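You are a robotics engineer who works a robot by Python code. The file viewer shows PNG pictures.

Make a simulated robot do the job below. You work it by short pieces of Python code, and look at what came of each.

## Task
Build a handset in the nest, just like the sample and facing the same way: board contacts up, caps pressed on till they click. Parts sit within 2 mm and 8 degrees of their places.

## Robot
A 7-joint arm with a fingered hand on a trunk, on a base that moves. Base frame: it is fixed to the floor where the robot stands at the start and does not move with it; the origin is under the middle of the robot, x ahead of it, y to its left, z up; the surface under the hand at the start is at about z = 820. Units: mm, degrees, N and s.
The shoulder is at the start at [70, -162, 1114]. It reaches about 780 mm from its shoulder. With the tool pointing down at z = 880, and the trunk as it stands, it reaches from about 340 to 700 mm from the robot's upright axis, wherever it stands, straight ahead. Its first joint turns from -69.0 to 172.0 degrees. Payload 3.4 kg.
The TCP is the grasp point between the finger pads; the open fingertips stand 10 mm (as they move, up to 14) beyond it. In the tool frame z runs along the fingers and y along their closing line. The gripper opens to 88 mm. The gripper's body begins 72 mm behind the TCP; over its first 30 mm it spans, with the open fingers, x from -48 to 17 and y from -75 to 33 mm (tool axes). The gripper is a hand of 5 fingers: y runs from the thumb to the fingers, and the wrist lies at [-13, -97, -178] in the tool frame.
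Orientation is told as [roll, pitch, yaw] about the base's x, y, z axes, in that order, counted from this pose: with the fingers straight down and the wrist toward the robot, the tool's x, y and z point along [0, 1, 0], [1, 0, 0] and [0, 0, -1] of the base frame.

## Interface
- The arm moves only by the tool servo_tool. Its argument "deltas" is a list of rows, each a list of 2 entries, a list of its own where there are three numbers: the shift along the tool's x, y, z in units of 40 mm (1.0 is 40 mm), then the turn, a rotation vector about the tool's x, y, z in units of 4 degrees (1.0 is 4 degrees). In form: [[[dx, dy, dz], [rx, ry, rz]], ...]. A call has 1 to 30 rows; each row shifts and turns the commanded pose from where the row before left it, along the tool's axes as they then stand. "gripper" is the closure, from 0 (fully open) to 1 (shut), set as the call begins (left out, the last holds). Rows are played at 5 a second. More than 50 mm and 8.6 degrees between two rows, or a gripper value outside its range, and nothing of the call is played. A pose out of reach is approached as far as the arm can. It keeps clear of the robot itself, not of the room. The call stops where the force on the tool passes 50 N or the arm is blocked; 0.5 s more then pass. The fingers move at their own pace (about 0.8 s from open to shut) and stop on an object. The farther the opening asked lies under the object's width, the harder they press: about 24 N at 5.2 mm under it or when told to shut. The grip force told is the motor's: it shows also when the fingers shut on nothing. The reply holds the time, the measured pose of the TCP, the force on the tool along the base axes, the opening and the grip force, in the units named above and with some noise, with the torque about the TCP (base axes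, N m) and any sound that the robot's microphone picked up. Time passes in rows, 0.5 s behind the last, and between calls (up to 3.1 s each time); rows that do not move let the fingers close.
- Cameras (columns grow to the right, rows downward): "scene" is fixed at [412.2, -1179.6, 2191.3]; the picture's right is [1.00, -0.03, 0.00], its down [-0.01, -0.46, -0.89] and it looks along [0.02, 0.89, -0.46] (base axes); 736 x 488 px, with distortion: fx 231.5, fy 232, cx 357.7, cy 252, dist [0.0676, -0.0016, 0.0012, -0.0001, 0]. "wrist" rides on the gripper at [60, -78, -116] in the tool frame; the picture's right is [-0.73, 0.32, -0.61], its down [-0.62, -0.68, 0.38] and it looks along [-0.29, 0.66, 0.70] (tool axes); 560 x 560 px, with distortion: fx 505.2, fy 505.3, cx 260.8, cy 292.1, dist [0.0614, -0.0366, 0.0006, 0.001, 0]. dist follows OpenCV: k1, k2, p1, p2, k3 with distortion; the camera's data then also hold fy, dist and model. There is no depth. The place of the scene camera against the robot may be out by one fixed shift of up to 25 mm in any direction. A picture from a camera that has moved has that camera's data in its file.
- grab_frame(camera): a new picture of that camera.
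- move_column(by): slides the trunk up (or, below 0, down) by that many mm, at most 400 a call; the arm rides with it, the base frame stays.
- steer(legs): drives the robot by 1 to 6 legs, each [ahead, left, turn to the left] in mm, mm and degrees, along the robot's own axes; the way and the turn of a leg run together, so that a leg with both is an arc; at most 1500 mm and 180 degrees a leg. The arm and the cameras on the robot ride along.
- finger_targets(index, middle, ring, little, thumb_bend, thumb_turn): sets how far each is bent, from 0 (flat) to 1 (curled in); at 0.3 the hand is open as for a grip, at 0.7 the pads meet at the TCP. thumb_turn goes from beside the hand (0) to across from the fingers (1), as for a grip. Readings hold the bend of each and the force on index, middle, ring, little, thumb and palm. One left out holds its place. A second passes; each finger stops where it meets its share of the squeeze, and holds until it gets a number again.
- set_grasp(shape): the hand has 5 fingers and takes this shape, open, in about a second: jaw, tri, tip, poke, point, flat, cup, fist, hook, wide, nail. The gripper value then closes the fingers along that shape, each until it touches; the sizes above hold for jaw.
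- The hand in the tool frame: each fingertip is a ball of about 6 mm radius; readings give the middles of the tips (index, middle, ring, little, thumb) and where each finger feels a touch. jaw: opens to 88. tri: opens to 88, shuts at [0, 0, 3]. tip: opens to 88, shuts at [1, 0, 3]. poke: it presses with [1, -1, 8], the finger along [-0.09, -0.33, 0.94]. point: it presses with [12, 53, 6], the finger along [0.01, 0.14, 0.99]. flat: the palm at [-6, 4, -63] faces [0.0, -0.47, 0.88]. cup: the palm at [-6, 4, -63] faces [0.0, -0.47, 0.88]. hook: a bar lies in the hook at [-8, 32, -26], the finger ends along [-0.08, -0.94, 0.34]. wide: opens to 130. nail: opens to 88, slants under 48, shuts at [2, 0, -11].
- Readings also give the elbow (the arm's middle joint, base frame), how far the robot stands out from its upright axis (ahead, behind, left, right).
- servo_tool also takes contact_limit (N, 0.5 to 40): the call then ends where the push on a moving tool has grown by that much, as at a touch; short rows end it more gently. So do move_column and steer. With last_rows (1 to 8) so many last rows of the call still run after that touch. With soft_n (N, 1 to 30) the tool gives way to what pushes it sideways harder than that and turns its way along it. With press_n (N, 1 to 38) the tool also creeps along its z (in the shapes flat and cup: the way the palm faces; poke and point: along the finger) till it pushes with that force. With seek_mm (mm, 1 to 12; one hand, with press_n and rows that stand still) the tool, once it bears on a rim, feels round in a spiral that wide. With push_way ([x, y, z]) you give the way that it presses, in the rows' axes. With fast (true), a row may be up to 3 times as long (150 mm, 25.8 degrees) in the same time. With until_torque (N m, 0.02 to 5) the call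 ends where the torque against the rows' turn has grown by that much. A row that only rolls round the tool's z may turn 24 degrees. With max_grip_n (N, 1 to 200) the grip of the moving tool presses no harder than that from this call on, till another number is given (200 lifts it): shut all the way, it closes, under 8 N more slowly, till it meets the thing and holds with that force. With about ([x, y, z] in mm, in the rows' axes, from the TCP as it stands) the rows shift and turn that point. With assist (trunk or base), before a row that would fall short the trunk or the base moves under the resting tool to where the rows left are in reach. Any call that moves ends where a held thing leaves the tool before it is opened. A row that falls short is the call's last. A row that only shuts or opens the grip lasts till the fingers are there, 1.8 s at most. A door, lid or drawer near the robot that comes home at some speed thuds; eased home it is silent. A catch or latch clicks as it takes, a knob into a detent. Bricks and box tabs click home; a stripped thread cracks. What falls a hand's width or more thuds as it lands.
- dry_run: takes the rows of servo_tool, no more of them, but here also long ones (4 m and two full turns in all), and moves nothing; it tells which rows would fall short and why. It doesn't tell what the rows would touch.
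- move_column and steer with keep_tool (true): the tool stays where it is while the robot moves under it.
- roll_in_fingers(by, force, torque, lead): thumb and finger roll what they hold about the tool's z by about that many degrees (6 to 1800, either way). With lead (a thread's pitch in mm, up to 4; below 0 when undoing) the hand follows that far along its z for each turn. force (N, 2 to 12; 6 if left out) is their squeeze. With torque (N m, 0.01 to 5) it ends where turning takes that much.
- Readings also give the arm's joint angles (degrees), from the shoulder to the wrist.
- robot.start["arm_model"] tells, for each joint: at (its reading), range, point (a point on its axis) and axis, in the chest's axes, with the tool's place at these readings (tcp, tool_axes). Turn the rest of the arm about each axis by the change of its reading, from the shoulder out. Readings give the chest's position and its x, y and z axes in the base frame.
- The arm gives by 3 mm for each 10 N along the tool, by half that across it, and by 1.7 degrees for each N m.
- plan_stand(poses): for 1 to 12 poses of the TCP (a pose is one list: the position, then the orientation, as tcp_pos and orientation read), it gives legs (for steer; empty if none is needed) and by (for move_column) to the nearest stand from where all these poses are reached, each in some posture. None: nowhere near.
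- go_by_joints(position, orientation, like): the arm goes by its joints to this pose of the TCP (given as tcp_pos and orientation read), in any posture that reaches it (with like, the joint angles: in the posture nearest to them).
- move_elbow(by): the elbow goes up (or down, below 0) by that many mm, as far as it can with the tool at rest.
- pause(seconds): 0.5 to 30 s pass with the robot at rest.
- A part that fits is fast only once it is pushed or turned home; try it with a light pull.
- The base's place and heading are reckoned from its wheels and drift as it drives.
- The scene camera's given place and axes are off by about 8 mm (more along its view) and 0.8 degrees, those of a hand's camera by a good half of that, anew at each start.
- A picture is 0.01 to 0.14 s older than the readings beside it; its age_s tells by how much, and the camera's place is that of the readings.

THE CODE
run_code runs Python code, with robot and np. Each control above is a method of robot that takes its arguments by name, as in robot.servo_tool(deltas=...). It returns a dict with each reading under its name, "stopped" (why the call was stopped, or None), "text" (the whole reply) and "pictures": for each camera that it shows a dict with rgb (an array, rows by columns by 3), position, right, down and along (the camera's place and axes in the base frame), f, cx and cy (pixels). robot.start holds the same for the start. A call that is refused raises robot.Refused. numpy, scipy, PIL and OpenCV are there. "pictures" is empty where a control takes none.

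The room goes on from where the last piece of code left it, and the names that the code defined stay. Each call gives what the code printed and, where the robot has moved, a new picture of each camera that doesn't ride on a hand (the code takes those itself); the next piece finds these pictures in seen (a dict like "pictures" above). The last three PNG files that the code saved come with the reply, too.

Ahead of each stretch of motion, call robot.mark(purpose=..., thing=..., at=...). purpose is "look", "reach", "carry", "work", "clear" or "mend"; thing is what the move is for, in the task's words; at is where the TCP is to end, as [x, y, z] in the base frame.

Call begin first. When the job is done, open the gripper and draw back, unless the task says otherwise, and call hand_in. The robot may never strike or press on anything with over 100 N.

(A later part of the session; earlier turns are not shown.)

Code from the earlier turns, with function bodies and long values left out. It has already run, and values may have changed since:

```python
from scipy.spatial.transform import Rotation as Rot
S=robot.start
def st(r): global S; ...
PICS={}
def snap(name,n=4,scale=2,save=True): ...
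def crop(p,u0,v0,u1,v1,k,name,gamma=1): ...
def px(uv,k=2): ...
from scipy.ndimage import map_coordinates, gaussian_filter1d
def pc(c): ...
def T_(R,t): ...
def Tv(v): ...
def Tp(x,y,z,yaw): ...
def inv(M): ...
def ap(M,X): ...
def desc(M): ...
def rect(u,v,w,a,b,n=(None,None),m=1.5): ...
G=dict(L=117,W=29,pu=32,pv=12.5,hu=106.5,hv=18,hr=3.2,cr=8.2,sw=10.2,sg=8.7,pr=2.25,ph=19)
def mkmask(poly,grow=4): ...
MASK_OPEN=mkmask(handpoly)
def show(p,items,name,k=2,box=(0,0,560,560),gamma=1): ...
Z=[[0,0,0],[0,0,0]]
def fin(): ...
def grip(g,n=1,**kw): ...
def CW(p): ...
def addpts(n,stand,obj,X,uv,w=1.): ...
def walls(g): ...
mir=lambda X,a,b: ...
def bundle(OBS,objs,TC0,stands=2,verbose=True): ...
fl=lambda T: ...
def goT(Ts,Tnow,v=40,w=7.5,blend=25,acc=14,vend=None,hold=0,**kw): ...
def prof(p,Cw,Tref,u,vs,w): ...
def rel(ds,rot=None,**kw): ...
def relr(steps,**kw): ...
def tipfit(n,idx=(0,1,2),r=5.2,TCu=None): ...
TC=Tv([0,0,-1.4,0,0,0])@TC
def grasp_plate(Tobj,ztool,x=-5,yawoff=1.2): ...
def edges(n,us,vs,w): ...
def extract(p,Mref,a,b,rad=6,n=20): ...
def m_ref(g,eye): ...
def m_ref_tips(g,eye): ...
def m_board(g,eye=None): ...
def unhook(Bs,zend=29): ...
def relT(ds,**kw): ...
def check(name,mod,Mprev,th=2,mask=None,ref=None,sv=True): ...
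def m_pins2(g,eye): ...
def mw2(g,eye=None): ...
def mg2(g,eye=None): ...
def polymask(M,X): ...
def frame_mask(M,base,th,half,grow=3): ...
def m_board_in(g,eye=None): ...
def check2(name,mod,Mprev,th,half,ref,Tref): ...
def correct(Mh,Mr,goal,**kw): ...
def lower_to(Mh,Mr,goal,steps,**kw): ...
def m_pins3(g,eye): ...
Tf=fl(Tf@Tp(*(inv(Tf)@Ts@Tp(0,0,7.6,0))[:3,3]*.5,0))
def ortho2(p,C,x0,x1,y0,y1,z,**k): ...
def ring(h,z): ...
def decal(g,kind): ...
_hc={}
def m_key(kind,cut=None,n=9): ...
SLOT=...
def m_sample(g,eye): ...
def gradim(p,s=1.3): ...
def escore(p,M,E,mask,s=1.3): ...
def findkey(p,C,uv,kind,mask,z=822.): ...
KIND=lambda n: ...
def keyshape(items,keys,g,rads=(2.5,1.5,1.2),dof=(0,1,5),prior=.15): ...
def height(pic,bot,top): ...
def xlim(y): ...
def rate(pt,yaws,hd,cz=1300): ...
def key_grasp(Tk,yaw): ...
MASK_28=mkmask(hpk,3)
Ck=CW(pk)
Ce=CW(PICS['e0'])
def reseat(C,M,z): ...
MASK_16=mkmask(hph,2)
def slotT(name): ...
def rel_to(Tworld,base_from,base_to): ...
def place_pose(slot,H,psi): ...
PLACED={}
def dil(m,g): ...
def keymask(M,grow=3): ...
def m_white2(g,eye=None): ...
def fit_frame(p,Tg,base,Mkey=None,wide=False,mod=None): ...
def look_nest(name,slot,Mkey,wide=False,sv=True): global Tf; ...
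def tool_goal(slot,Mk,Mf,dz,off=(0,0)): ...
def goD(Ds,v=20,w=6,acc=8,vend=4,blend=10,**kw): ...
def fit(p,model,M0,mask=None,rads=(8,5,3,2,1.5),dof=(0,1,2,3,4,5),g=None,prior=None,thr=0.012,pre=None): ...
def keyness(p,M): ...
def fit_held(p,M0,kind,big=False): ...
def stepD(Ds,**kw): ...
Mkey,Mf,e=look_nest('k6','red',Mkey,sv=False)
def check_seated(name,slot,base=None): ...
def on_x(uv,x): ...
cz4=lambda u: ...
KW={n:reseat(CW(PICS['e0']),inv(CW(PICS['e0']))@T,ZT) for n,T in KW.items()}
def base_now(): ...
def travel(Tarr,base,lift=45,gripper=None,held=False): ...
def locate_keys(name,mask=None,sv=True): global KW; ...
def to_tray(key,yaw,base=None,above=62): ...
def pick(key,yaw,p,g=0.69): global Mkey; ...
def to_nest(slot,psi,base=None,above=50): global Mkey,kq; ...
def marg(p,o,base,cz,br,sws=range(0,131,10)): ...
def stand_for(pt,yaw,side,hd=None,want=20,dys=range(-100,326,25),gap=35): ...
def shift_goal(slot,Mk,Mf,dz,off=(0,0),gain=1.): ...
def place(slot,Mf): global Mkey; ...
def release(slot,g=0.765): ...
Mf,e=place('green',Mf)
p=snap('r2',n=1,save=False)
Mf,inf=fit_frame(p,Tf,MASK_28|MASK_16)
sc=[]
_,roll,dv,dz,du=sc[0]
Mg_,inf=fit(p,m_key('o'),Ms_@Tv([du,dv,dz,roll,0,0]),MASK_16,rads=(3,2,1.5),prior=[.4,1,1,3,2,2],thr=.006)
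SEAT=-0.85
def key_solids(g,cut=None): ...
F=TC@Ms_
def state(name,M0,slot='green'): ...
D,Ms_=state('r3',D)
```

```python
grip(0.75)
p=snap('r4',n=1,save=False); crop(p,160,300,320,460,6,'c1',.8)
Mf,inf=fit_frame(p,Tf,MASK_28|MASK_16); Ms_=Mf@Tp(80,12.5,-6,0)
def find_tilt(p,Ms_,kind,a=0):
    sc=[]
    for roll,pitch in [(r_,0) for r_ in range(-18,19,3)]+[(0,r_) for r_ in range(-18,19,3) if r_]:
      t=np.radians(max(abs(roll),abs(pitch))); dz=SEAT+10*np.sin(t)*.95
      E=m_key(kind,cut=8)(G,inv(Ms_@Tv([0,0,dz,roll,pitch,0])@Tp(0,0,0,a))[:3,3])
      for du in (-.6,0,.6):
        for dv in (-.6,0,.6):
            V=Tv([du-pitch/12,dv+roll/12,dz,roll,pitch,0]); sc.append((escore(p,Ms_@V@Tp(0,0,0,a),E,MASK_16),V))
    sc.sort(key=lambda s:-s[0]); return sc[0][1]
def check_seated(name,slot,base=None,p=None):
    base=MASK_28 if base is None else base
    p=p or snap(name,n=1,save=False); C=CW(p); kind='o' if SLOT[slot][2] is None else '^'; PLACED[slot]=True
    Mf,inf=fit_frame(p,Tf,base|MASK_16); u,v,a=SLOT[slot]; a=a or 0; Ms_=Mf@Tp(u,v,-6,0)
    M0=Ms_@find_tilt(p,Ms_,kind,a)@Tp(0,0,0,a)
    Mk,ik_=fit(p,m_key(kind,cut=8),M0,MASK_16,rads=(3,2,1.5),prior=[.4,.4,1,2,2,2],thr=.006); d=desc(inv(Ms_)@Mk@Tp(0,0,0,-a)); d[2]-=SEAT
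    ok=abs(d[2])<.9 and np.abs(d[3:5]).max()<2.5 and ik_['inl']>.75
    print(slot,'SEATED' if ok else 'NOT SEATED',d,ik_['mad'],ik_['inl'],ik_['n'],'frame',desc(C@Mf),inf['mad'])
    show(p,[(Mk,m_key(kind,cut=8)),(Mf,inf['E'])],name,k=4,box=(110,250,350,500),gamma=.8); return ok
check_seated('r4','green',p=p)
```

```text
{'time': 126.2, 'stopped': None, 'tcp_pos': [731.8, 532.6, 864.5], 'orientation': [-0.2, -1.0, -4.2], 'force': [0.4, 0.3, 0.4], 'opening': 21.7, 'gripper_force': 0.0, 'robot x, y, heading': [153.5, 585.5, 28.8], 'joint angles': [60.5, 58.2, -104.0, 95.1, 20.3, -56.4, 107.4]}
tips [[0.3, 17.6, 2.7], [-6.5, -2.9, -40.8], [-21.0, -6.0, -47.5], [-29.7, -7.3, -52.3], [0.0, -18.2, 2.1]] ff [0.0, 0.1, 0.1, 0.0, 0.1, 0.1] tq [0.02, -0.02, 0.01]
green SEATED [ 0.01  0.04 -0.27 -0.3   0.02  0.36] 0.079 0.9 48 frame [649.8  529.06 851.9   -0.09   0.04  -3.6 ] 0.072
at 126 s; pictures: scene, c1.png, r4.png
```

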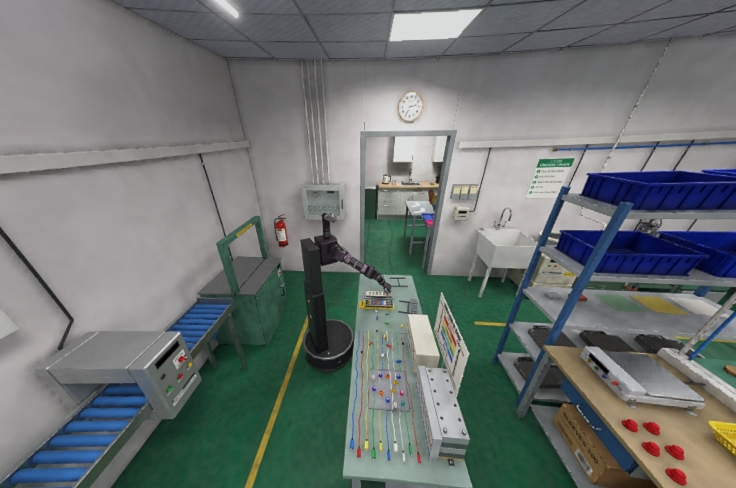

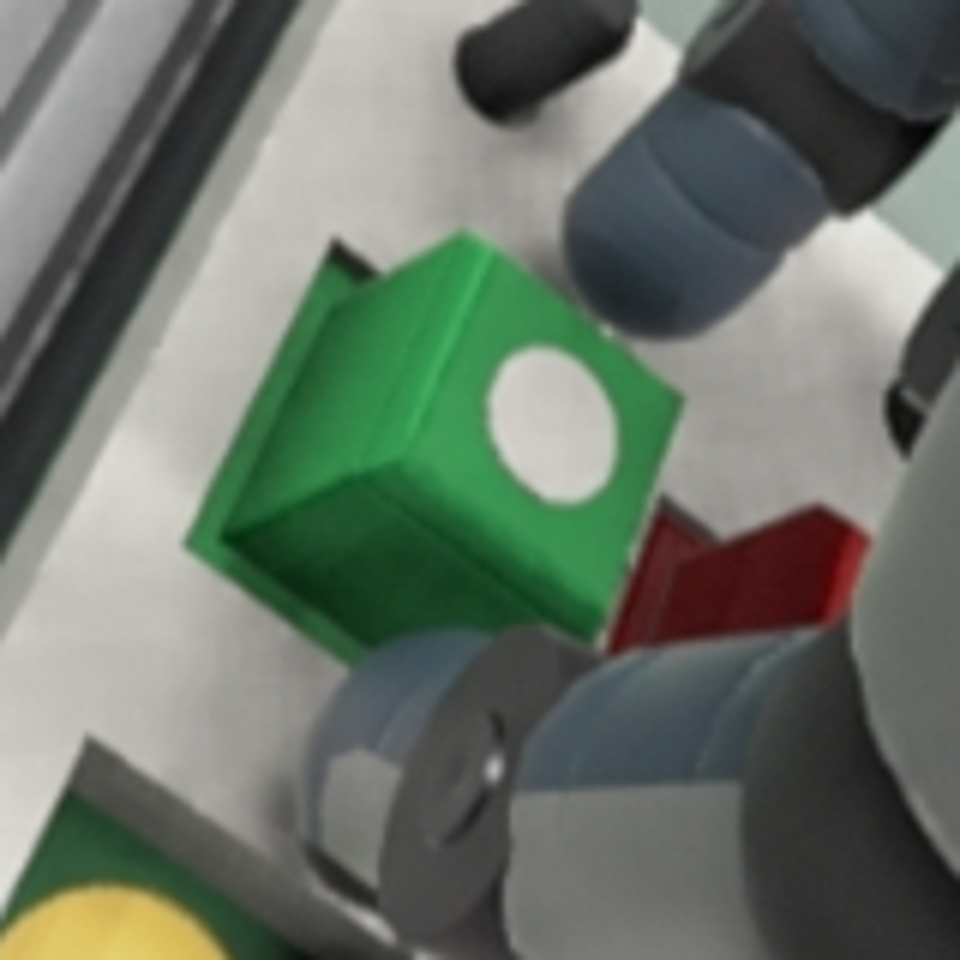

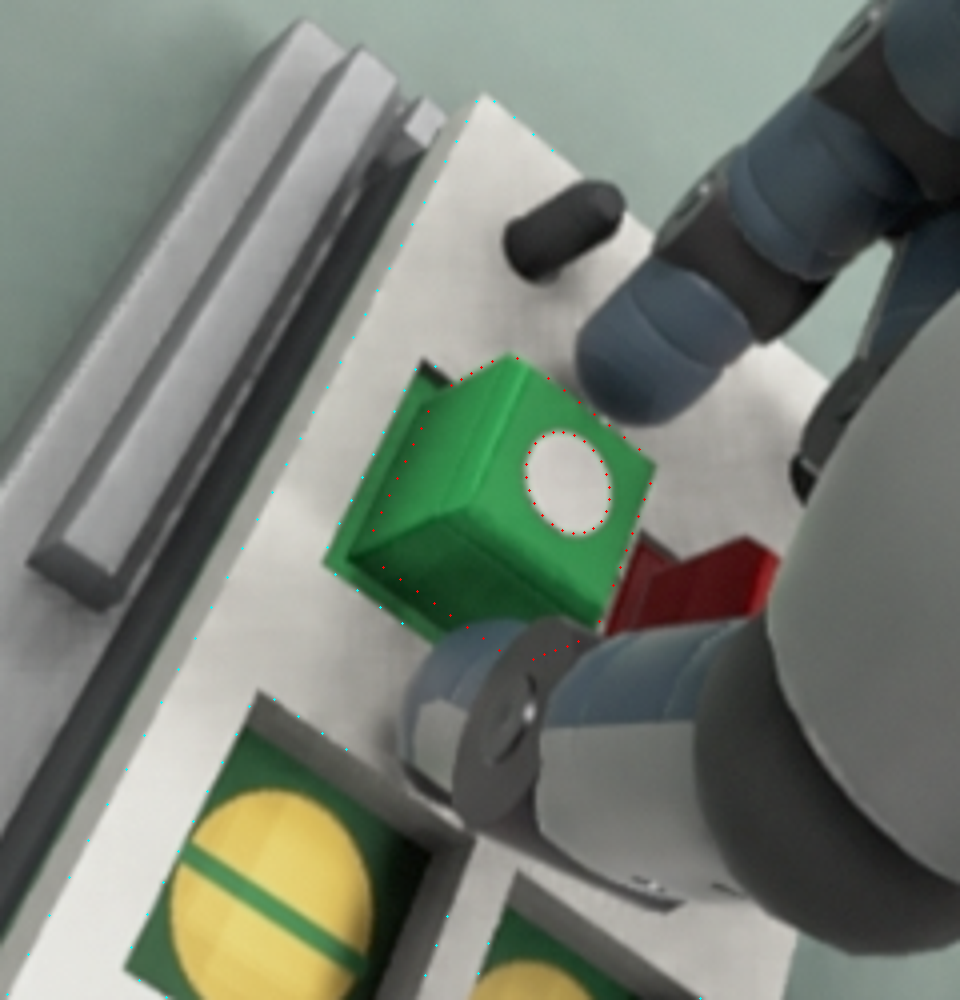

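```python
SEAT=-1.1; ZT=822.7
ps=PICS['start']; Cs_=CW(ps)
Ks={}
for n,uv in {'blue1':(406,787),'yellow1':(441,865),'orange1':(342,902),'purple1':(280,978)}.items():
    M,inf,alt=findkey(ps,Cs_,px(uv),'^',MASK_OPEN,z=ZT); Ks[n]=Cs_@M; print(n,desc(Ks[n]),desc(KW[n]),inf['mad'])
m2=mkmask([[160,560],[215,465],[272,435],[480,435],[362,487],[330,503],[300,498],[287,490],[280,515],[268,552],[235,560]],2)
M,inf,alt=findkey(ps,Cs_,px((603,1046)),'^',m2,z=ZT); print('white2',desc(Cs_@M),inf['mad'],inf['inl'],alt)
show(ps,[(M,m_key('^'))],'c1',k=12,box=(260,490,340,560))
Dk=KW['orange1']@inv(Ks['orange1']); A=np.array([Ks[n][:2,3] for n in Ks]); Bq=np.array([KW[n][:2,3] for n in Ks])
Rr,_=Rot.align_vectors(np.c_[Bq-Bq.mean(0),np.zeros(4)],np.c_[A-A.mean(0),np.zeros(4)]); Dk=Tp(*Bq.mean(0),0,Rr.as_euler('xyz',degrees=True)[2])@Tp(*-A.mean(0),0,0)
KW['white2']=fl(Dk@Cs_@M); print(desc(KW['white2']))
```

```text
blue1 [ 681.68 -270.91  822.7     0.      0.     18.65] [ 705.02 -259.85  822.7     0.      0.     19.73] 0.131
yellow1 [ 657.76 -306.19  822.7    -0.      0.     21.25] [ 681.84 -295.8   822.7     0.      0.     22.16] 0.155
orange1 [ 614.45 -266.74  822.7     0.      0.    133.43] [ 637.75 -257.25  822.7     0.      0.    133.81] 0.12
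purple1 [ 571.96 -258.73  822.7     0.      0.   -122.73] [ 594.87 -250.09  822.7     0.      0.   -121.01] 0.113
white2 [ 630.69 -430.5   822.7     0.      0.    159.6 ] 0.19 0.69 0.97
[ 657.48 -420.58  822.7     0.      0.    160.85]
at 126 s; pictures: c1.png
```

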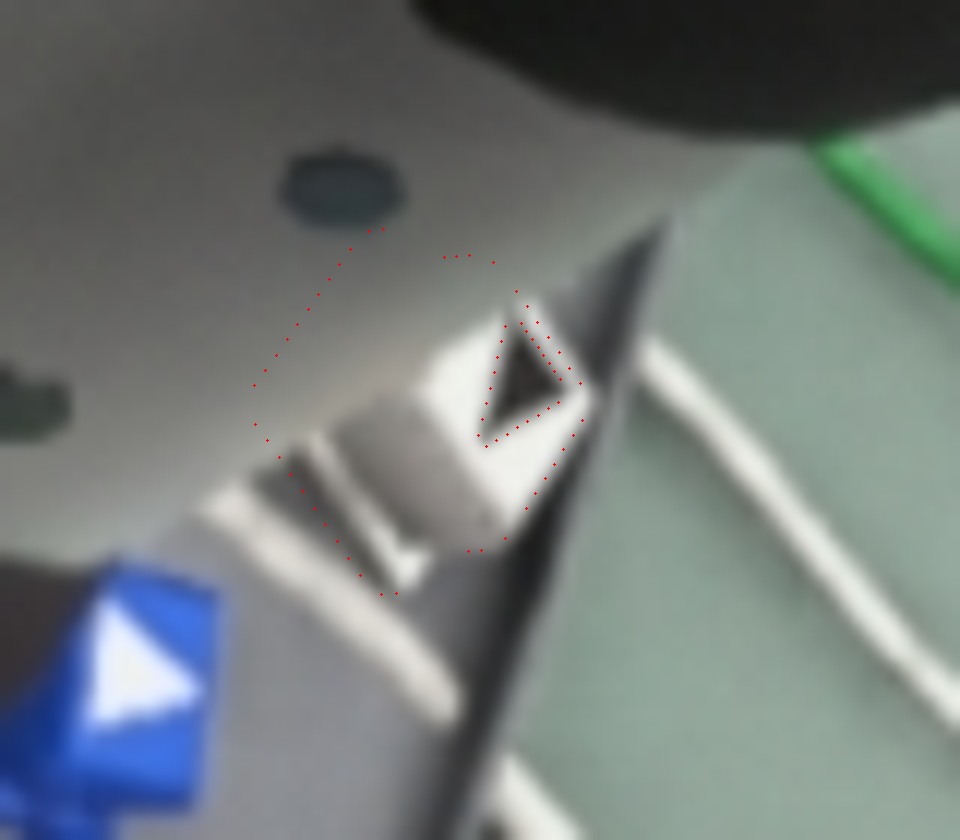

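```python
def edges2(n,Cw,Tref,us,vs,w):
    pr=prof(PICS[n],Cw,Tref,us,vs,w); g=gaussian_filter1d(pr,1.5,order=1)
    k=[i for i in range(1,len(g)-1) if abs(g[i])>=abs(g[i-1]) and abs(g[i])>abs(g[i+1]) and abs(g[i])>.9]
    return [(float(round(vs[i],1)),float(round(g[i],1))) for i in k]
Tr=Tp(560,-440,0,-4.7)
for w in (824,827,830):
    print(w,'e0',edges2('e0',Ce,Tr,np.arange(15,35,1.),np.arange(-15,15,.2),w)); print(w,'k0',edges2('k0',Ck,Tr,np.arange(15,35,1.),np.arange(-15,15,.2),w))
Tr=Tp(600,-228,0,-4.7)
for w in (824,827,830):
    print(w,'far e0',edges2('e0',Ce,Tr,np.arange(-55,-35,1.),np.arange(-20,15,.2),w)); print(w,'far k0',edges2('k0',Ck,Tr,np.arange(-55,-35,1.),np.arange(-20,15,.2),w))
```

```text
824 e0 [(-8.4, -1.3), (0.4, 3.7), (1.8, 4.8), (4.0, -7.3), (5.8, 2.6), (9.4, 1.0)]
824 k0 [(-7.6, -1.6), (0.4, 6.1), (3.2, -6.9), (5.0, 1.6), (8.2, 1.2), (9.8, 1.0), (10.8, 1.0), (14.2, -2.6)]
827 e0 [(-9.4, -1.3), (-0.6, 3.7), (0.8, 4.8), (3.2, -7.4), (4.8, 2.7), (8.4, 1.0)]
827 k0 [(-7.8, -1.6), (-0.0, 6.4), (2.8, -7.1), (4.4, 1.7), (7.6, 1.2), (10.2, 1.1), (13.8, -2.9)]
830 e0 [(-10.2, -1.3), (-1.4, 3.7), (-0.0, 4.8), (2.4, -7.4), (4.0, 2.6), (7.6, 1.0)]
830 k0 [(-8.0, -1.5), (-0.4, 6.8), (2.4, -7.3), (4.0, 1.8), (7.0, 1.2), (9.0, 1.0), (9.6, 1.0), (12.0, -2.7)]
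824 far e0 [(-19.4, -1.3), (13.6, -2.1)]
824 far k0 [(-18.8, 2.2), (-16.2, 1.7), (-11.4, -1.9), (-10.8, -1.8), (10.2, -1.3), (14.0, -1.8)]
827 far e0 [(10.8, -2.1), (14.4, 2.7)]
827 far k0 [(-19.6, 1.7), (-15.4, -1.9), (5.8, -1.4), (10.8, -2.0)]
830 far e0 [(8.0, -2.1), (12.2, 3.9), (14.4, -1.2)]
830 far k0 [(-19.4, -1.9), (1.4, -1.4), (6.4, -1.9), (12.2, 4.3)]
at 126 s; pictures: none, as the robot has not moved
```

```python
w2=KW.pop('white2'); Tg=key_grasp(w2,70); base,m=stand_for(Tg[:3,3],70,+1); print(np.round(base),m)
robot.mark(purpose='reach',thing='white key',at=Tg[:3,3].tolist())
travel(Tp(0,0,62,0)@Tg,base)
k_before=KW['blue2'].copy()
p=locate_keys('t_white2'); C=CW(p); w2=KW['blue2']@inv(k_before)@w2
M,inf,alt=findkey(p,C,pc(ap(inv(C)@w2,[[-1.4,0,20]]))[0],'^',MASK_28|MASK_16,z=ZT); print(desc(w2),desc(C@M),inf['mad'],inf['inl'],alt)
show(p,[(M,m_key('^'))],'c1',k=6,box=(80,330,260,510))
```

```text
[ 105. -145.   28.] 22
{'time': 131.3, 'stopped': None, 'tcp_pos': [709.5, 320.4, 901.0], 'orientation': [-0.2, -0.7, 71.3], 'force': [-0.7, -0.1, -0.7], 'opening': 22.1, 'gripper_force': 0.1, 'robot x, y, heading': [153.5, 585.5, 28.8], 'joint angles': [-3.9, 70.8, -14.0, 61.6, 122.6, -56.7, -88.2]}
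{'time': 135.8, 'stopped': None, 'tcp_pos': [689.1, -411.5, 901.9], 'orientation': [-0.3, -0.7, 71.8], 'force': [0.4, -0.5, -0.1], 'opening': 22.1, 'gripper_force': 0.1, 'robot x, y, heading': [131.6, -148.9, 29.4], 'joint angles': [-4.0, 70.9, -14.0, 61.7, 122.7, -56.6, -88.1]}
t_white2 seen ['purple1', 'orange1', 'blue1', 'yellow1', 'yellow2'] drift [6.9 6.2] 0.57 0.167 0.94
[ 665.74 -414.31  822.7     0.      0.    161.42] [ 665.89 -414.8   822.7     0.      0.    161.26] 0.222 0.84 0.74
at 136 s; pictures: scene, t_white2.png, c1.png
```

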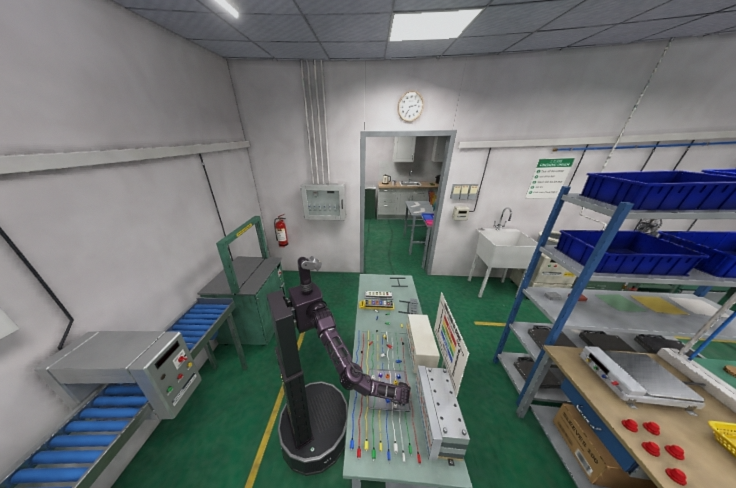

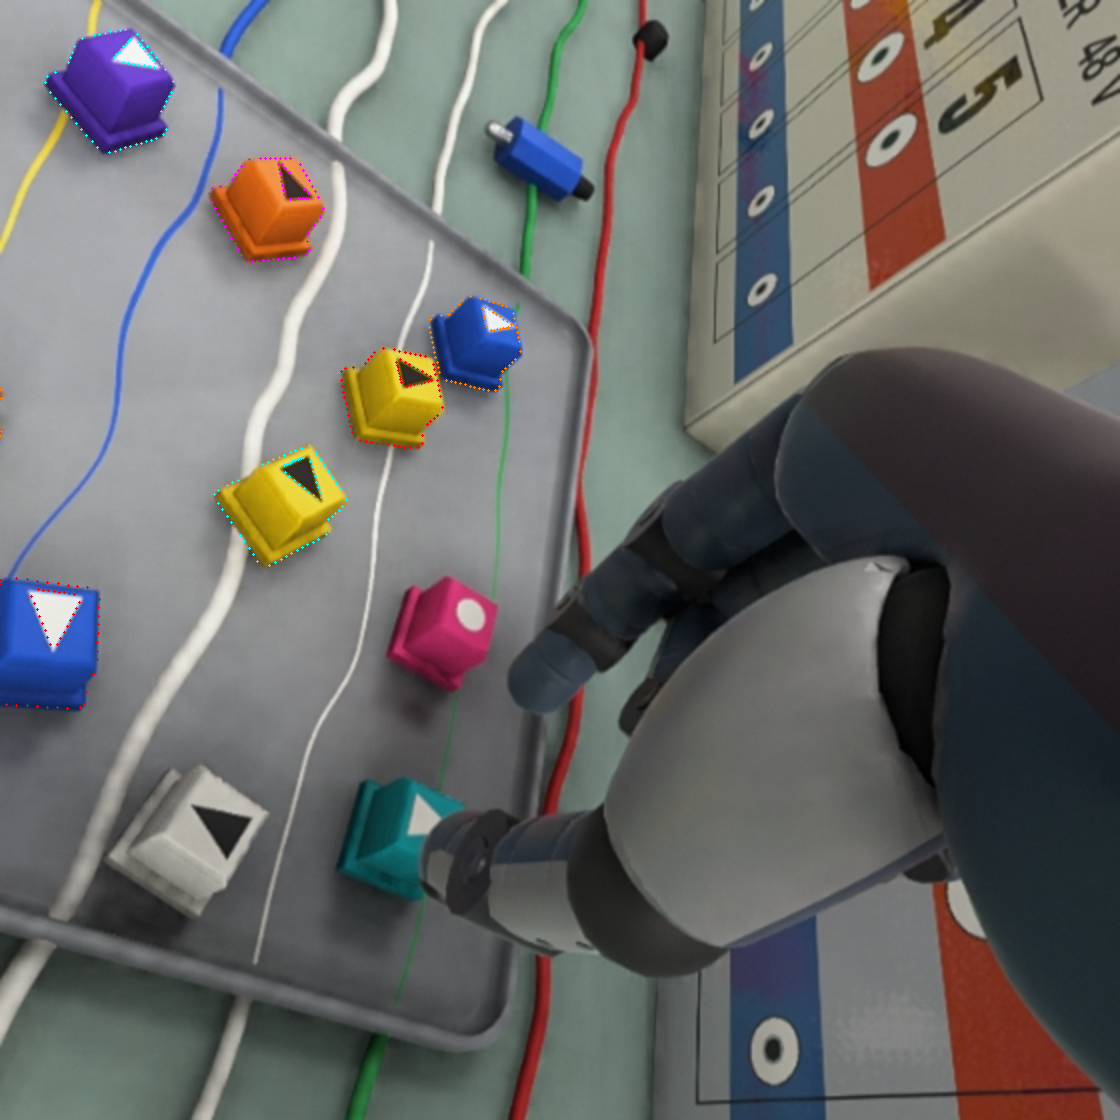

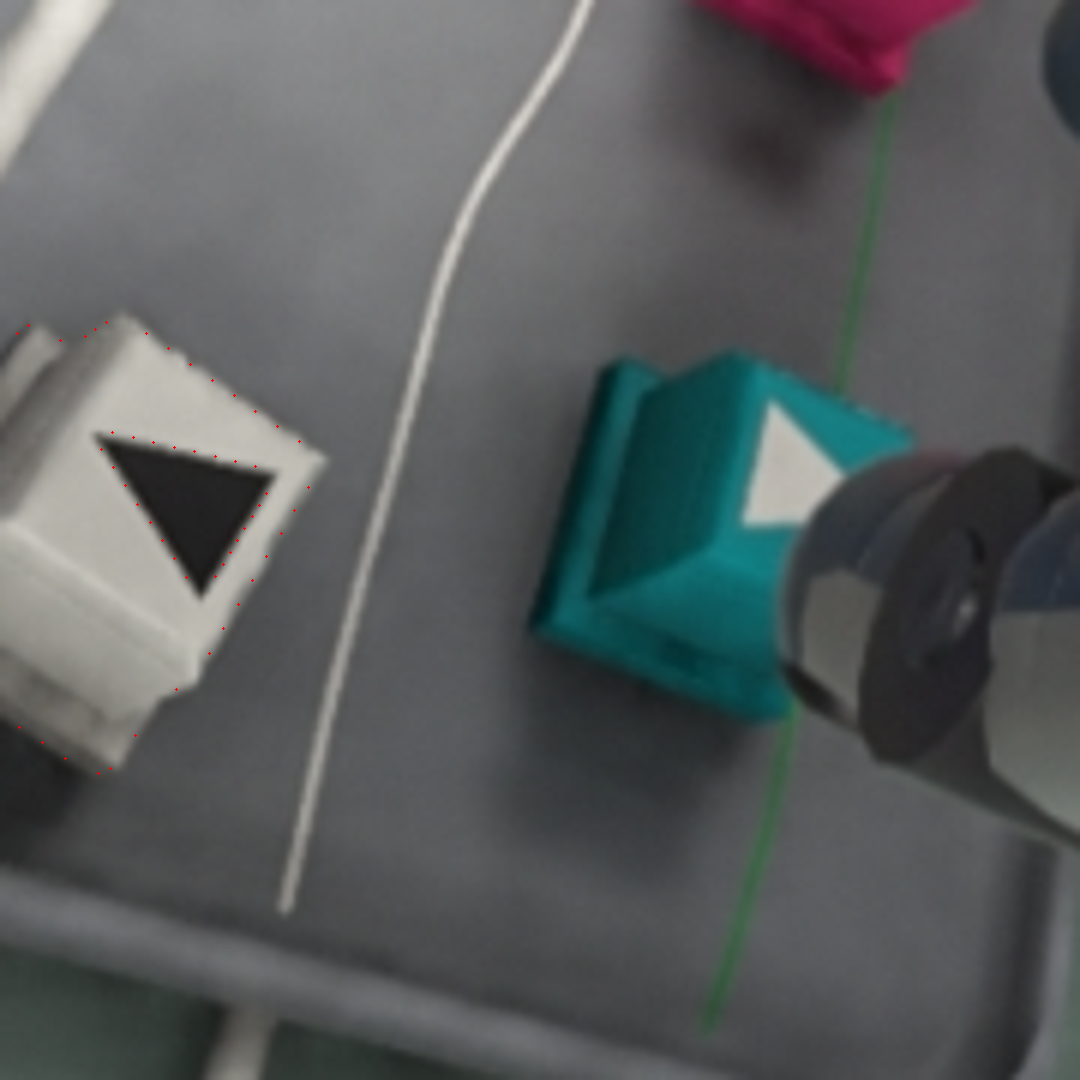

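```python
KW['white2']=fl(C@M); YG=-1.5
pick('white2',71,p)
Mf=to_nest('whiteR',85.5)
```

```text
white2 [ 665.89 -414.8   822.7     0.      0.    161.26] 0.222 0.84 69
{'time': 137.8, 'stopped': None, 'tcp_pos': [667.5, -414.5, 840.0], 'orientation': [0.2, -0.1, 71.3], 'force': [0.4, 0.1, 0.3], 'opening': 26.5, 'gripper_force': 0.0, 'robot x, y, heading': [131.6, -149.0, 29.4], 'joint angles': [-2.6, 62.9, -15.1, 54.3, 119.7, -55.8, -94.6]}
  off [ 0.2  -0.65 -1.12] 0.171 0.87
{'time': 139.1, 'stopped': None, 'tcp_pos': [667.6, -414.5, 840.1], 'orientation': [0.2, -0.1, 71.3], 'force': [-0.1, 0.6, 0.0], 'opening': 10.9, 'gripper_force': 5.0, 'robot x, y, heading': [131.6, -149.0, 29.4], 'joint angles': [-2.7, 62.9, -15.1, 54.4, 119.7, -55.7, -94.6]}
tips [[0.7, 11.4, 4.6], [-6.6, -3.1, -43.7], [-20.9, -6.0, -49.9], [-30.1, -7.8, -55.0], [0.0, -13.1, 2.9]] ff [5.6, 0.0, 0.0, 0.0, 5.6, 0.1] tq [-0.03, -0.01, -0.01]
  held [ -0.41  -0.08  17.86 179.44  -4.67  -2.01] 0.305 0.77 47 [[0.9, 7.0, 4.1], None, None, None, [0.5, -8.5, 3.5]]
stand [149. 414.  28.] 28
{'time': 142.3, 'stopped': None, 'tcp_pos': [679.1, -33.1, 912.6], 'orientation': [-0.1, 0.3, 85.8], 'force': [-0.7, -0.6, -0.4], 'opening': 8.1, 'gripper_force': 4.5, 'robot x, y, heading': [131.6, -149.0, 29.4], 'joint angles': [37.6, 38.4, -42.8, 79.0, 72.5, -59.3, -38.6]}
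{'time': 145.9, 'stopped': None, 'tcp_pos': [699.4, 520.9, 913.1], 'orientation': [-0.2, 0.2, 84.3], 'force': [-0.1, 0.1, -0.9], 'opening': 9.9, 'gripper_force': 5.4, 'robot x, y, heading': [152.9, 420.5, 28.2], 'joint angles': [37.5, 38.4, -42.7, 79.1, 72.5, -59.2, -38.5]}
tips [[1.4, 11.3, 4.3], [-7.1, -1.3, -48.4], [-20.9, -4.2, -54.0], [-31.7, -4.8, -57.3], [0.7, -12.6, 2.9]] ff [5.3, 0.1, 0.0, 0.0, 5.3, 0.1] tq [0.01, -0.02, 0.0]
n_whiteR key in tool [  -0.64   -0.16   18.21 -179.34   -6.12   -0.64] 0.32 0.66 47 | frame [652.91 539.2  851.25   0.08  -0.09  -3.13] 0.045 1.0 321
   key in pocket (u,v,z,r,p,y) [-0.1  -4.09 49.5  -1.   -6.18 -1.84]
at 146 s; pictures: scene, h_white2.png, n_whiteR.png
```

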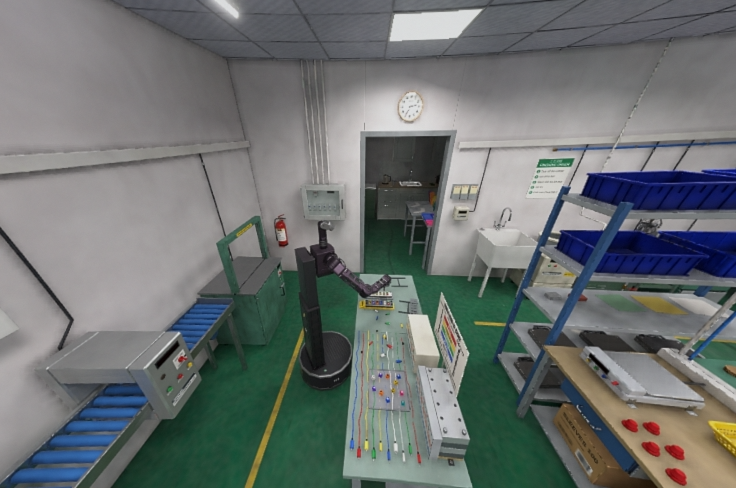

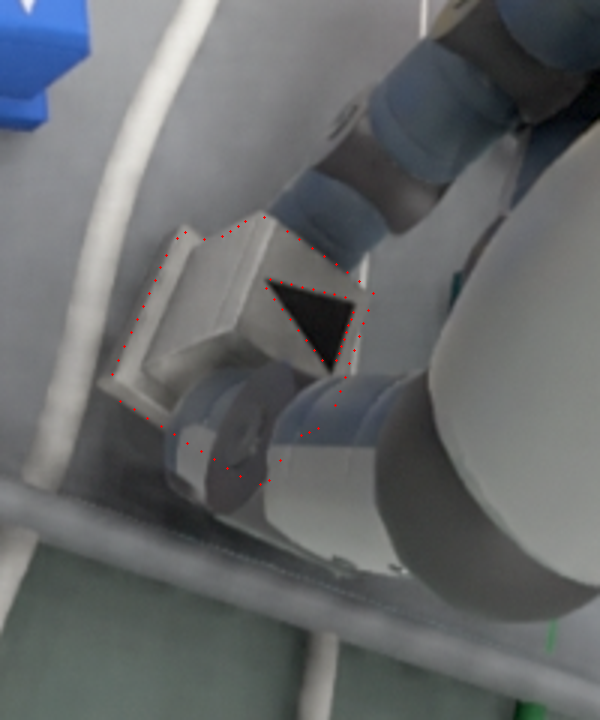

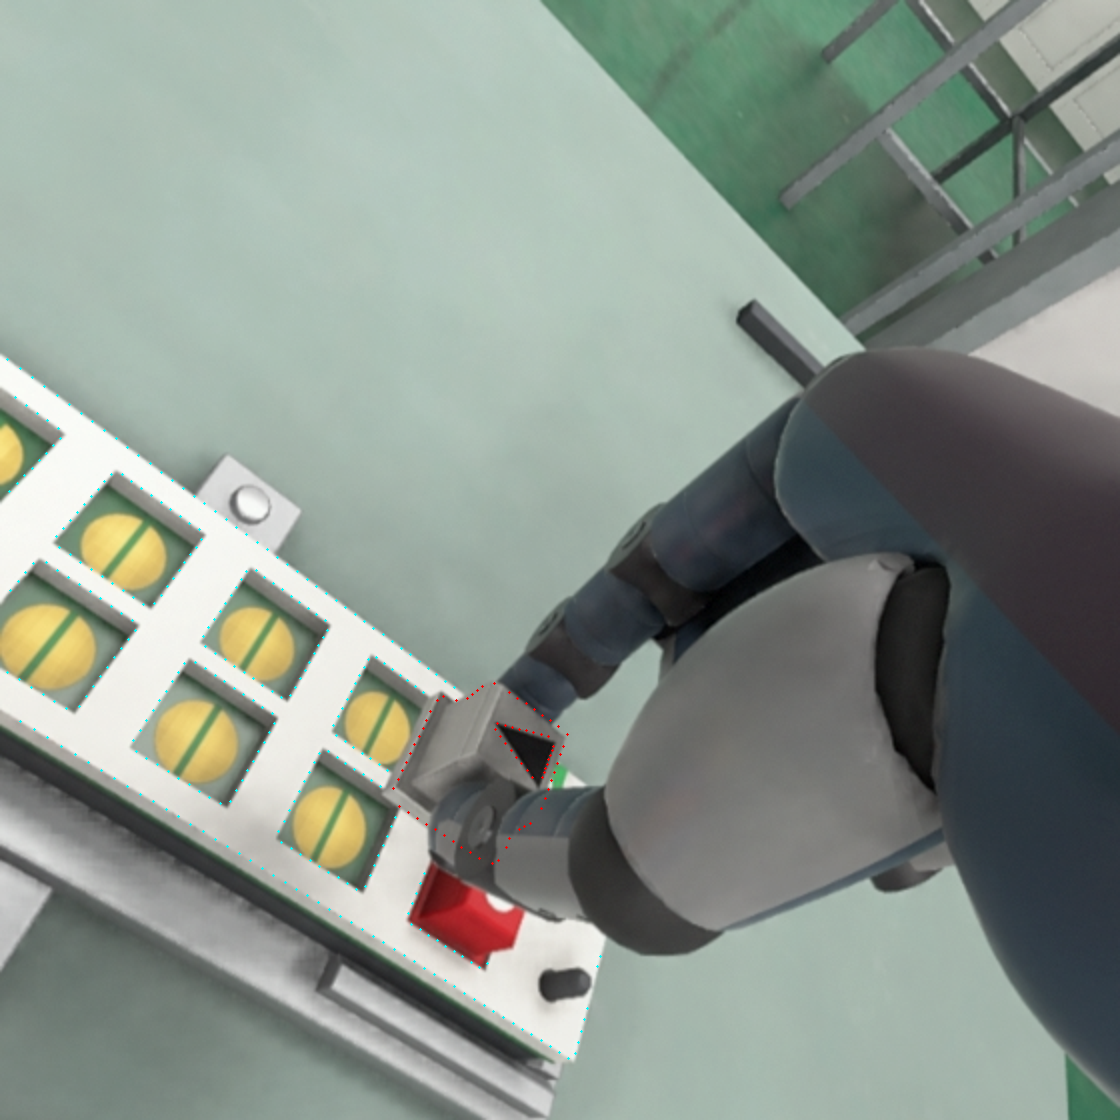

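```python
pg=PICS['g_white2']; Mg0,inf=fit(pg,m_key('^'),inv(CW(pg))@Tp(665.89,-414.8,ZT,161.26),MASK_28,dof=(0,1,2,5),rads=(7,4,2,1.5),prior=[2,2,.7,1,1,1]); print(desc(TC@Mg0),inf['mad'],inf['inl'])
def fit_dec(p,M0,kind):
    "mark only: shift in the plane and turn"
    return fit(p,lambda g,e:decal(g,kind),M0,MASK_16,dof=(0,1,5) if kind=='^' else (0,1),rads=(8,5,3,2,1.5),prior=[2,2,1,1,1,3])
tiles=[]
for nme in ('g_white2','h_white2','n_whiteR'):
    q=PICS[nme]; Md,inf=fit_dec(q,Mg0,'^'); print(nme,'mark',desc(TC@Md),inf['mad'],inf['inl'])
    Mx,inf=fit(q,m_key('^'),Md,MASK_16,rads=(1.5,1.2),prior=[.3,.3,.2,.7,.7,1],thr=.006); print('   all',desc(TC@Mx),inf['mad'],inf['inl'])
    show(q,[(Mx,m_key('^'))],'c_'+nme,k=9,box=(185,330,300,430),gamma=.8)
```

```text
[   0.9    -2.15   17.18 -179.94   -0.22   -0.03] 0.171 0.87
g_white2 mark [   0.85   -2.16   17.18 -179.94   -0.22   -0.13] 0.042 1.0
   all [  1.03  -1.95  17.23 179.6    0.36   0.04] 0.196 0.92
h_white2 mark [   1.35   -0.92   17.18 -179.94   -0.22   -1.9 ] 0.072 1.0
   all [  1.46  -0.76  17.26 179.78   0.25  -2.55] 0.122 0.93
n_whiteR mark [   1.71   -0.84   17.19 -179.95   -0.22    0.54] 0.208 1.0
   all [   1.77   -1.42   17.41 -177.87    0.16    0.22] 0.115 0.98
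at 146 s; pictures: c_g_white2.png, c_h_white2.png, c_n_whiteR.png
```

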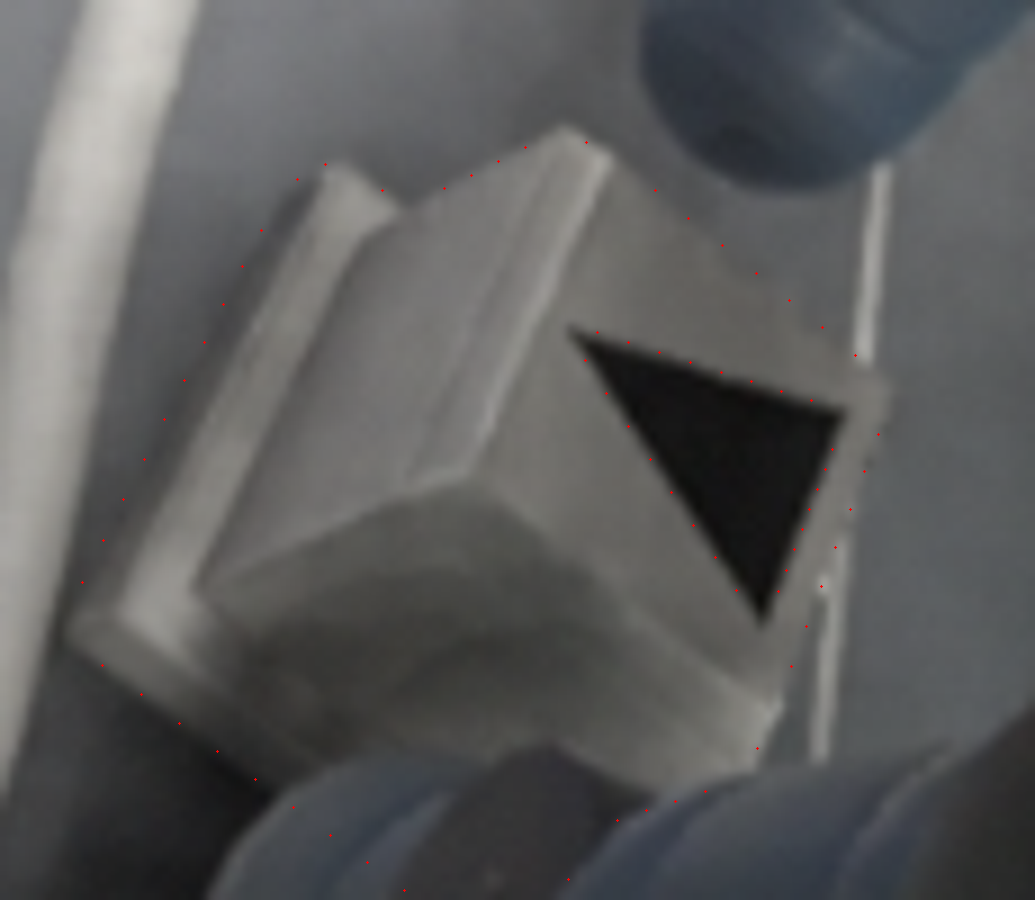

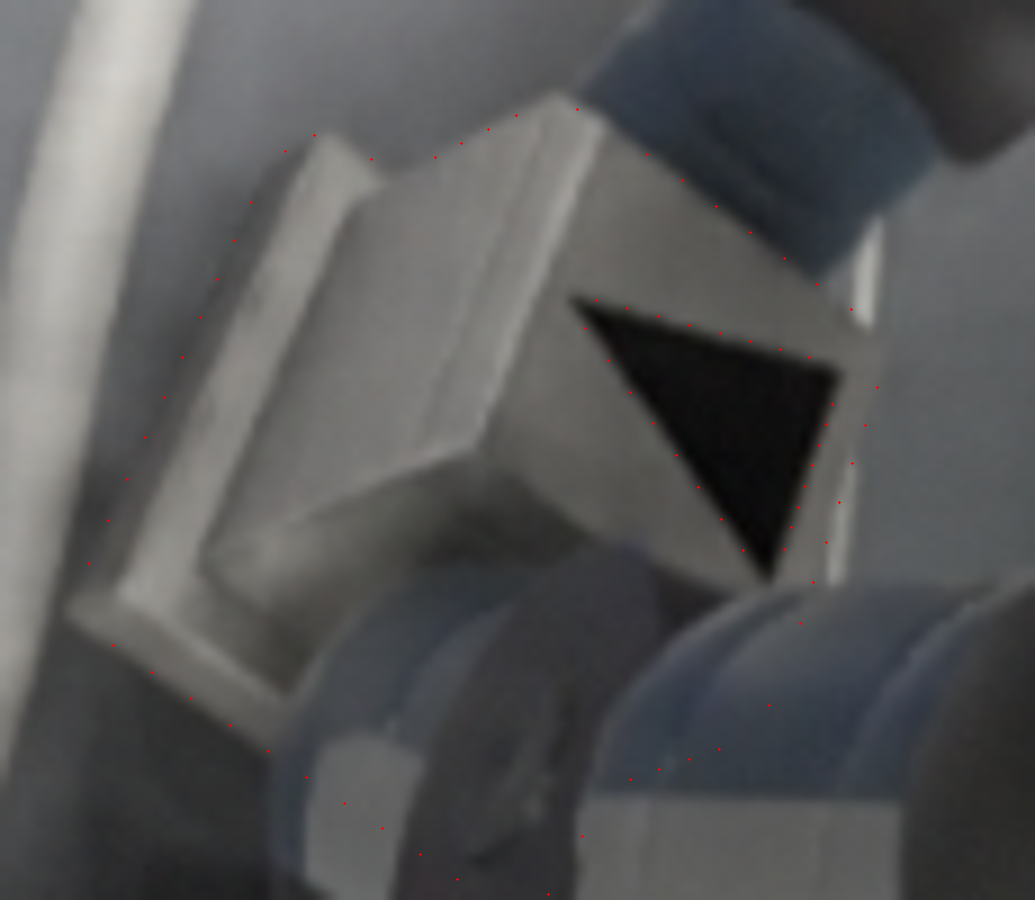

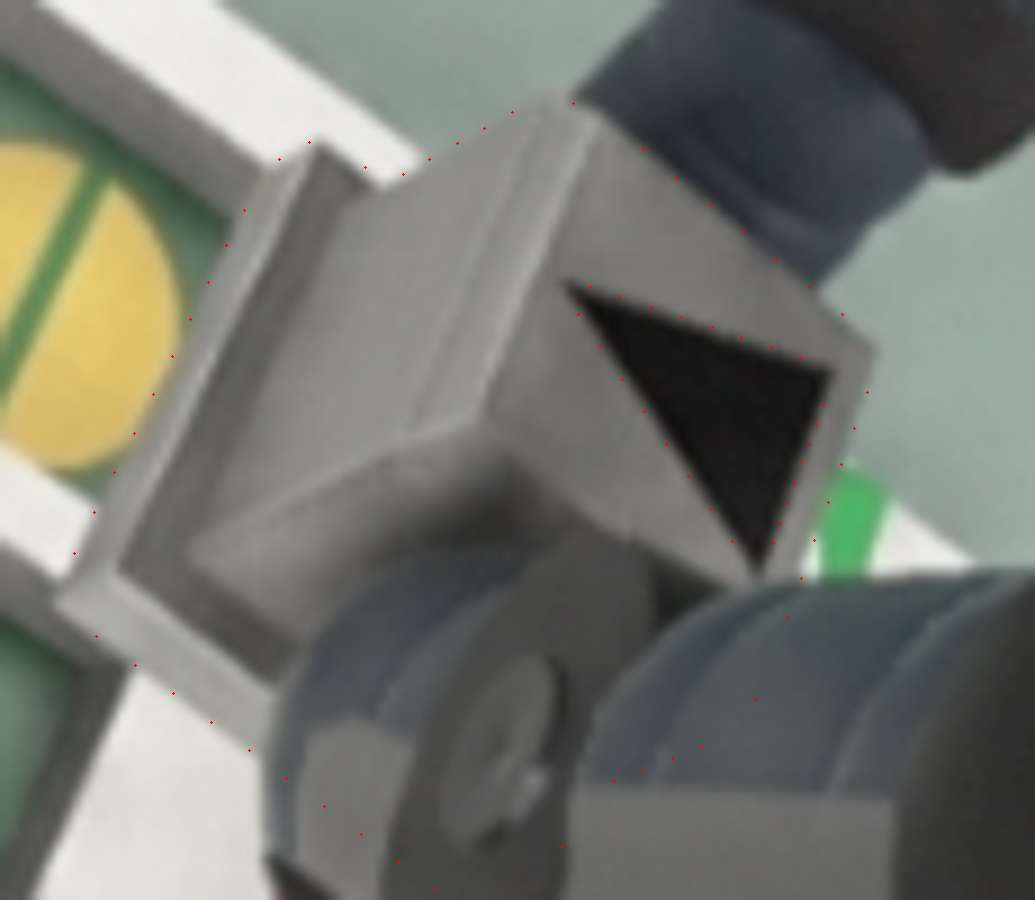

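```python
def fit_held(p,M0,kind,big=False):
    if big:
        Md,_=fit_dec(p,M0,kind)
        Mx,inf=fit(p,m_key(kind),Md,MASK_16,rads=(2,1.5,1.2),prior=[.5,.5,.25,1.2,1.2,1.5],thr=.006); return Mx,inf
    Md,_=fit(p,lambda g,e:decal(g,kind),M0,MASK_16,dof=(0,1,5),rads=(4,2,1.5),prior=[.3,.3,1,1,1,1])
    return fit(p,m_key(kind),Md,MASK_16,rads=(1.5,1.2),prior=[.3,.3,.12,.6,.6,1],thr=.006)
RIM=4.7
def err(slot,Mk,Mf):
    u,v,a=SLOT[slot]; return ap(inv(Mf)@Mk,[[0,0,1.4]])[0]-[u,v,-6+1.4]
def align(slot,Mf):
    global Mkey
    goD([tool_goal(slot,Mkey,Mf,30),tool_goal(slot,Mkey,Mf,13)])
    if S['stopped']: raise RuntimeError('stopped')
    Mkey,Mf,e=look_nest('p_'+slot,slot,Mkey,sv=False)
    assert np.abs(e[:2]).max()<5 and np.abs(e[3:]).max()<3.5
    rot=np.abs(e[3:]).max()>.8; gl=tool_goal if rot else shift_goal
    stepD([gl(slot,Mkey,Mf,dz) for dz in (11,8.5,6.6)])
    for k in range(4):
        Mkey,Mf,e=look_nest('p_'+slot,slot,Mkey,sv=False); d=err(slot,Mkey,Mf); print('   foot',d.round(2))
        if np.abs(d[:2]).max()<.3 or k==3: break
        stepD([shift_goal(slot,Mkey,Mf,max(min(d[2],6.6),5.8),gain=.8)])
    return Mf,d
Mkey=Mx; Mkey,Mf,e=look_nest('n_whiteR','whiteR',Mkey,sv=False)
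Mf,d=align('whiteR',Mf)
```

```text
n_whiteR key in tool [   1.8    -1.54   17.48 -177.32    0.35    0.36] 0.103 0.96 53 | frame [652.91 539.2  851.25   0.08  -0.08  -3.12] 0.048 1.0 317
   key in pocket (u,v,z,r,p,y) [-2.6  -5.36 50.24 -3.01  0.28 -2.88]
{'time': 147.3, 'stopped': None, 'tcp_pos': [701.5, 524.7, 875.4], 'orientation': [-0.6, -2.8, 87.2], 'force': [0.6, 0.1, -0.2], 'opening': 9.9, 'gripper_force': 4.9, 'robot x, y, heading': [152.9, 420.6, 28.2], 'joint angles': [35.6, 34.9, -41.7, 70.1, 77.4, -54.9, -51.6]}
p_whiteR key in tool [   1.74   -1.46   17.55 -177.35    0.36    0.06] 0.076 0.98 52 | frame [652.35 539.81 850.77   0.08  -0.07  -3.12] 0.047 0.98 311
   key in pocket (u,v,z,r,p,y) [ 0.28 -0.54 13.45  0.02 -0.2   0.29]
{'time': 148.3, 'stopped': None, 'tcp_pos': [702.8, 524.2, 867.9], 'orientation': [-0.6, -2.8, 87.2], 'force': [0.9, -1.0, -1.0], 'opening': 9.9, 'gripper_force': 5.3, 'robot x, y, heading': [152.9, 420.6, 28.2], 'joint angles': [35.4, 34.2, -41.7, 68.4, 77.6, -54.3, -53.2]}
p_whiteR key in tool [   1.68   -1.35   17.61 -177.52    0.25    0.18] 0.074 0.98 48 | frame [653.19 539.84 850.68   0.11  -0.02  -3.16] 0.047 0.99 301
   key in pocket (u,v,z,r,p,y) [ 0.56 -0.61  5.66  0.18 -0.31  0.17]
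   foot [ 0.55 -0.62  5.66]
{'time': 148.8, 'stopped': None, 'tcp_pos': [701.2, 525.1, 869.8], 'orientation': [-0.6, -2.7, 87.2], 'force': [0.2, -0.4, -0.3], 'opening': 9.9, 'gripper_force': 5.9, 'robot x, y, heading': [152.9, 420.6, 28.2], 'joint angles': [35.3, 34.1, -41.8, 68.7, 77.4, -54.2, -52.7]}
p_whiteR key in tool [   1.66   -1.36   17.65 -177.43    0.23    0.07] 0.073 0.98 50 | frame [651.93 539.29 852.05   0.04  -0.02  -3.07] 0.046 0.99 306
   key in pocket (u,v,z,r,p,y) [-0.19  0.54  6.01  0.07 -0.36  0.27]
   foot [-0.2   0.54  6.01]
{'time': 149.2, 'stopped': None, 'tcp_pos': [701.2, 526.1, 868.7], 'orientation': [-0.6, -2.8, 87.2], 'force': [-0.4, 0.5, 0.1], 'opening': 9.9, 'gripper_force': 5.3, 'robot x, y, heading': [152.9, 420.6, 28.2], 'joint angles': [35.3, 34.1, -41.8, 68.6, 77.4, -54.2, -52.9]}
p_whiteR key in tool [   1.49   -1.25   17.7  -177.63   -0.19   -0.26] 0.132 0.98 49 | frame [653.27 539.66 851.48   0.11  -0.07  -3.1 ] 0.054 0.98 303
   key in pocket (u,v,z,r,p,y) [-0.18  0.33  5.27  0.29 -0.8   0.58]
   foot [-0.2   0.32  5.27]
{'time': 149.5, 'stopped': None, 'tcp_pos': [701.1, 526.1, 868.7], 'orientation': [-0.6, -2.8, 87.2], 'force': [0.2, 0.3, -0.4], 'opening': 9.9, 'gripper_force': 4.9, 'robot x, y, heading': [152.9, 420.6, 28.2], 'joint angles': [35.3, 34.1, -41.8, 68.6, 77.4, -54.2, -52.9]}
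p_whiteR key in tool [   1.38   -1.25   17.75 -177.51   -0.49    0.05] 0.107 0.96 48 | frame [653.18 539.63 851.52   0.11  -0.06  -3.09] 0.051 0.99 302
   key in pocket (u,v,z,r,p,y) [-0.1   0.34  5.19  0.18 -1.08  0.24]
   foot [-0.13  0.33  5.19]
at 150 s; pictures: scene
```

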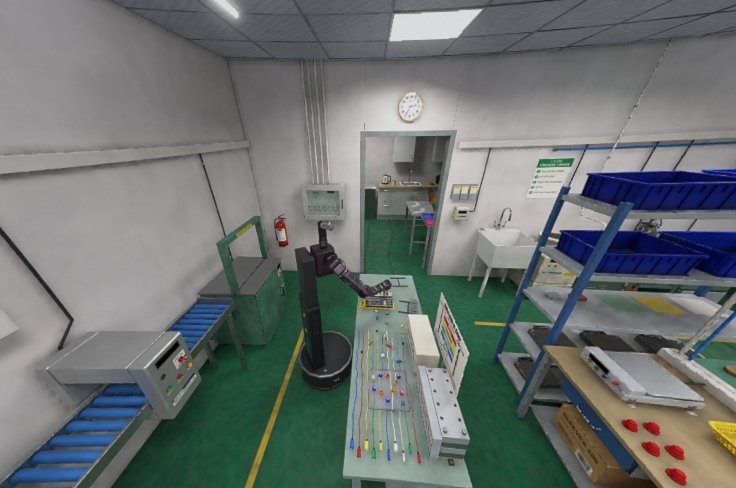

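```python
import inspect
print(SLOT); print({k:desc(v) for k,v in KW.items()}); print(PLACED)
print(S['text'])
```

```text
{'green': (80, 12.5, None), 'red': (80, -12.5, None), 'whiteL': (48, 12.5, 0), 'whiteR': (48, -12.5, 180), 'blueL': (16, 12.5, 90), 'blueR': (16, -12.5, -90), 'orangeL': (-16, 12.5, 180), 'orangeR': (-16, -12.5, 0), 'purpleL': (-48, 12.5, -90), 'purpleR': (-48, -12.5, 90), 'yellowL': (-80, 12.5, 0), 'yellowR': (-80, -12.5, 180)}
{'white1': array([ 557.01, -259.63,  822.7 ,    0.  ,    0.  ,  115.8 ]), 'purple1': array([ 601.44, -244.45,  822.7 ,    0.  ,    0.  , -120.44]), 'orange1': array([ 644.38, -251.18,  822.7 ,    0.  ,    0.  ,  134.38]), 'blue1': array([ 711.68, -253.12,  822.7 ,    0.  ,    0.  ,   20.3 ]), 'yellow1': array([ 688.86, -289.3 ,  822.7 ,    0.  ,    0.  ,   22.73]), 'yellow2': array([ 667.25, -335.79,  822.7 ,    0.  ,    0.  ,  -39.38]), 'purple2': array([ 556.36, -326.17,  822.7 ,    0.  ,    0.  , -176.45]), 'orange2': array([ 596.  , -349.77,  822.7 ,    0.  ,    0.  ,  -29.32]), 'blue2': array([ 628.67, -388.05,  822.7 ,    0.  ,    0.  ,  -74.6 ])}
{'red': True, 'green': True}
time: 149.5
tcp_pos: [701.1, 526.1, 868.7]
orientation: [-0.6, -2.8, 87.2]
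force: [0.2, 0.3, -0.4]
ft_torque: [-0.01, 0.0, 0.02]
opening: 9.9
gripper_force: 4.9
shape: tip
bend: [0.64, 1.0, 1.0, 1.0, 0.64, 1.0]
finger forces: [5.4, 0.0, 0.0, 0.1, 5.3, 0.0]
fingertips: [[1.4, 11.3, 4.3], [-7.1, -1.3, -48.4], [-20.9, -4.2, -54.0], [-31.7, -4.8, -57.3], [0.7, -12.6, 2.9]]
touch: [[0.8, 7.2, 4.1], -, -, -, [0.4, -8.9, 3.2]]
joint angles: [35.3, 34.1, -41.8, 68.6, 77.4, -54.2, -52.9]
elbow: [511.6, 251.1, 1097.5]
joints allow a turn about the tool's z of: [120.0, -40.0]
trunk travel left (down, up): [-787.0, 153.0]
robot x, y, heading: [152.9, 420.6, 28.2]
stands out: [590.0, 261.0, 261.0, 395.0]
chest position: [152.3, 415.9, 1300.7]
chest axes: [[0.8814, 0.4724, -0.0008], [-0.4724, 0.8814, 0.0017], [0.0015, -0.0011, 1.0]]
at 150 s; pictures: none, as the robot has not moved
```

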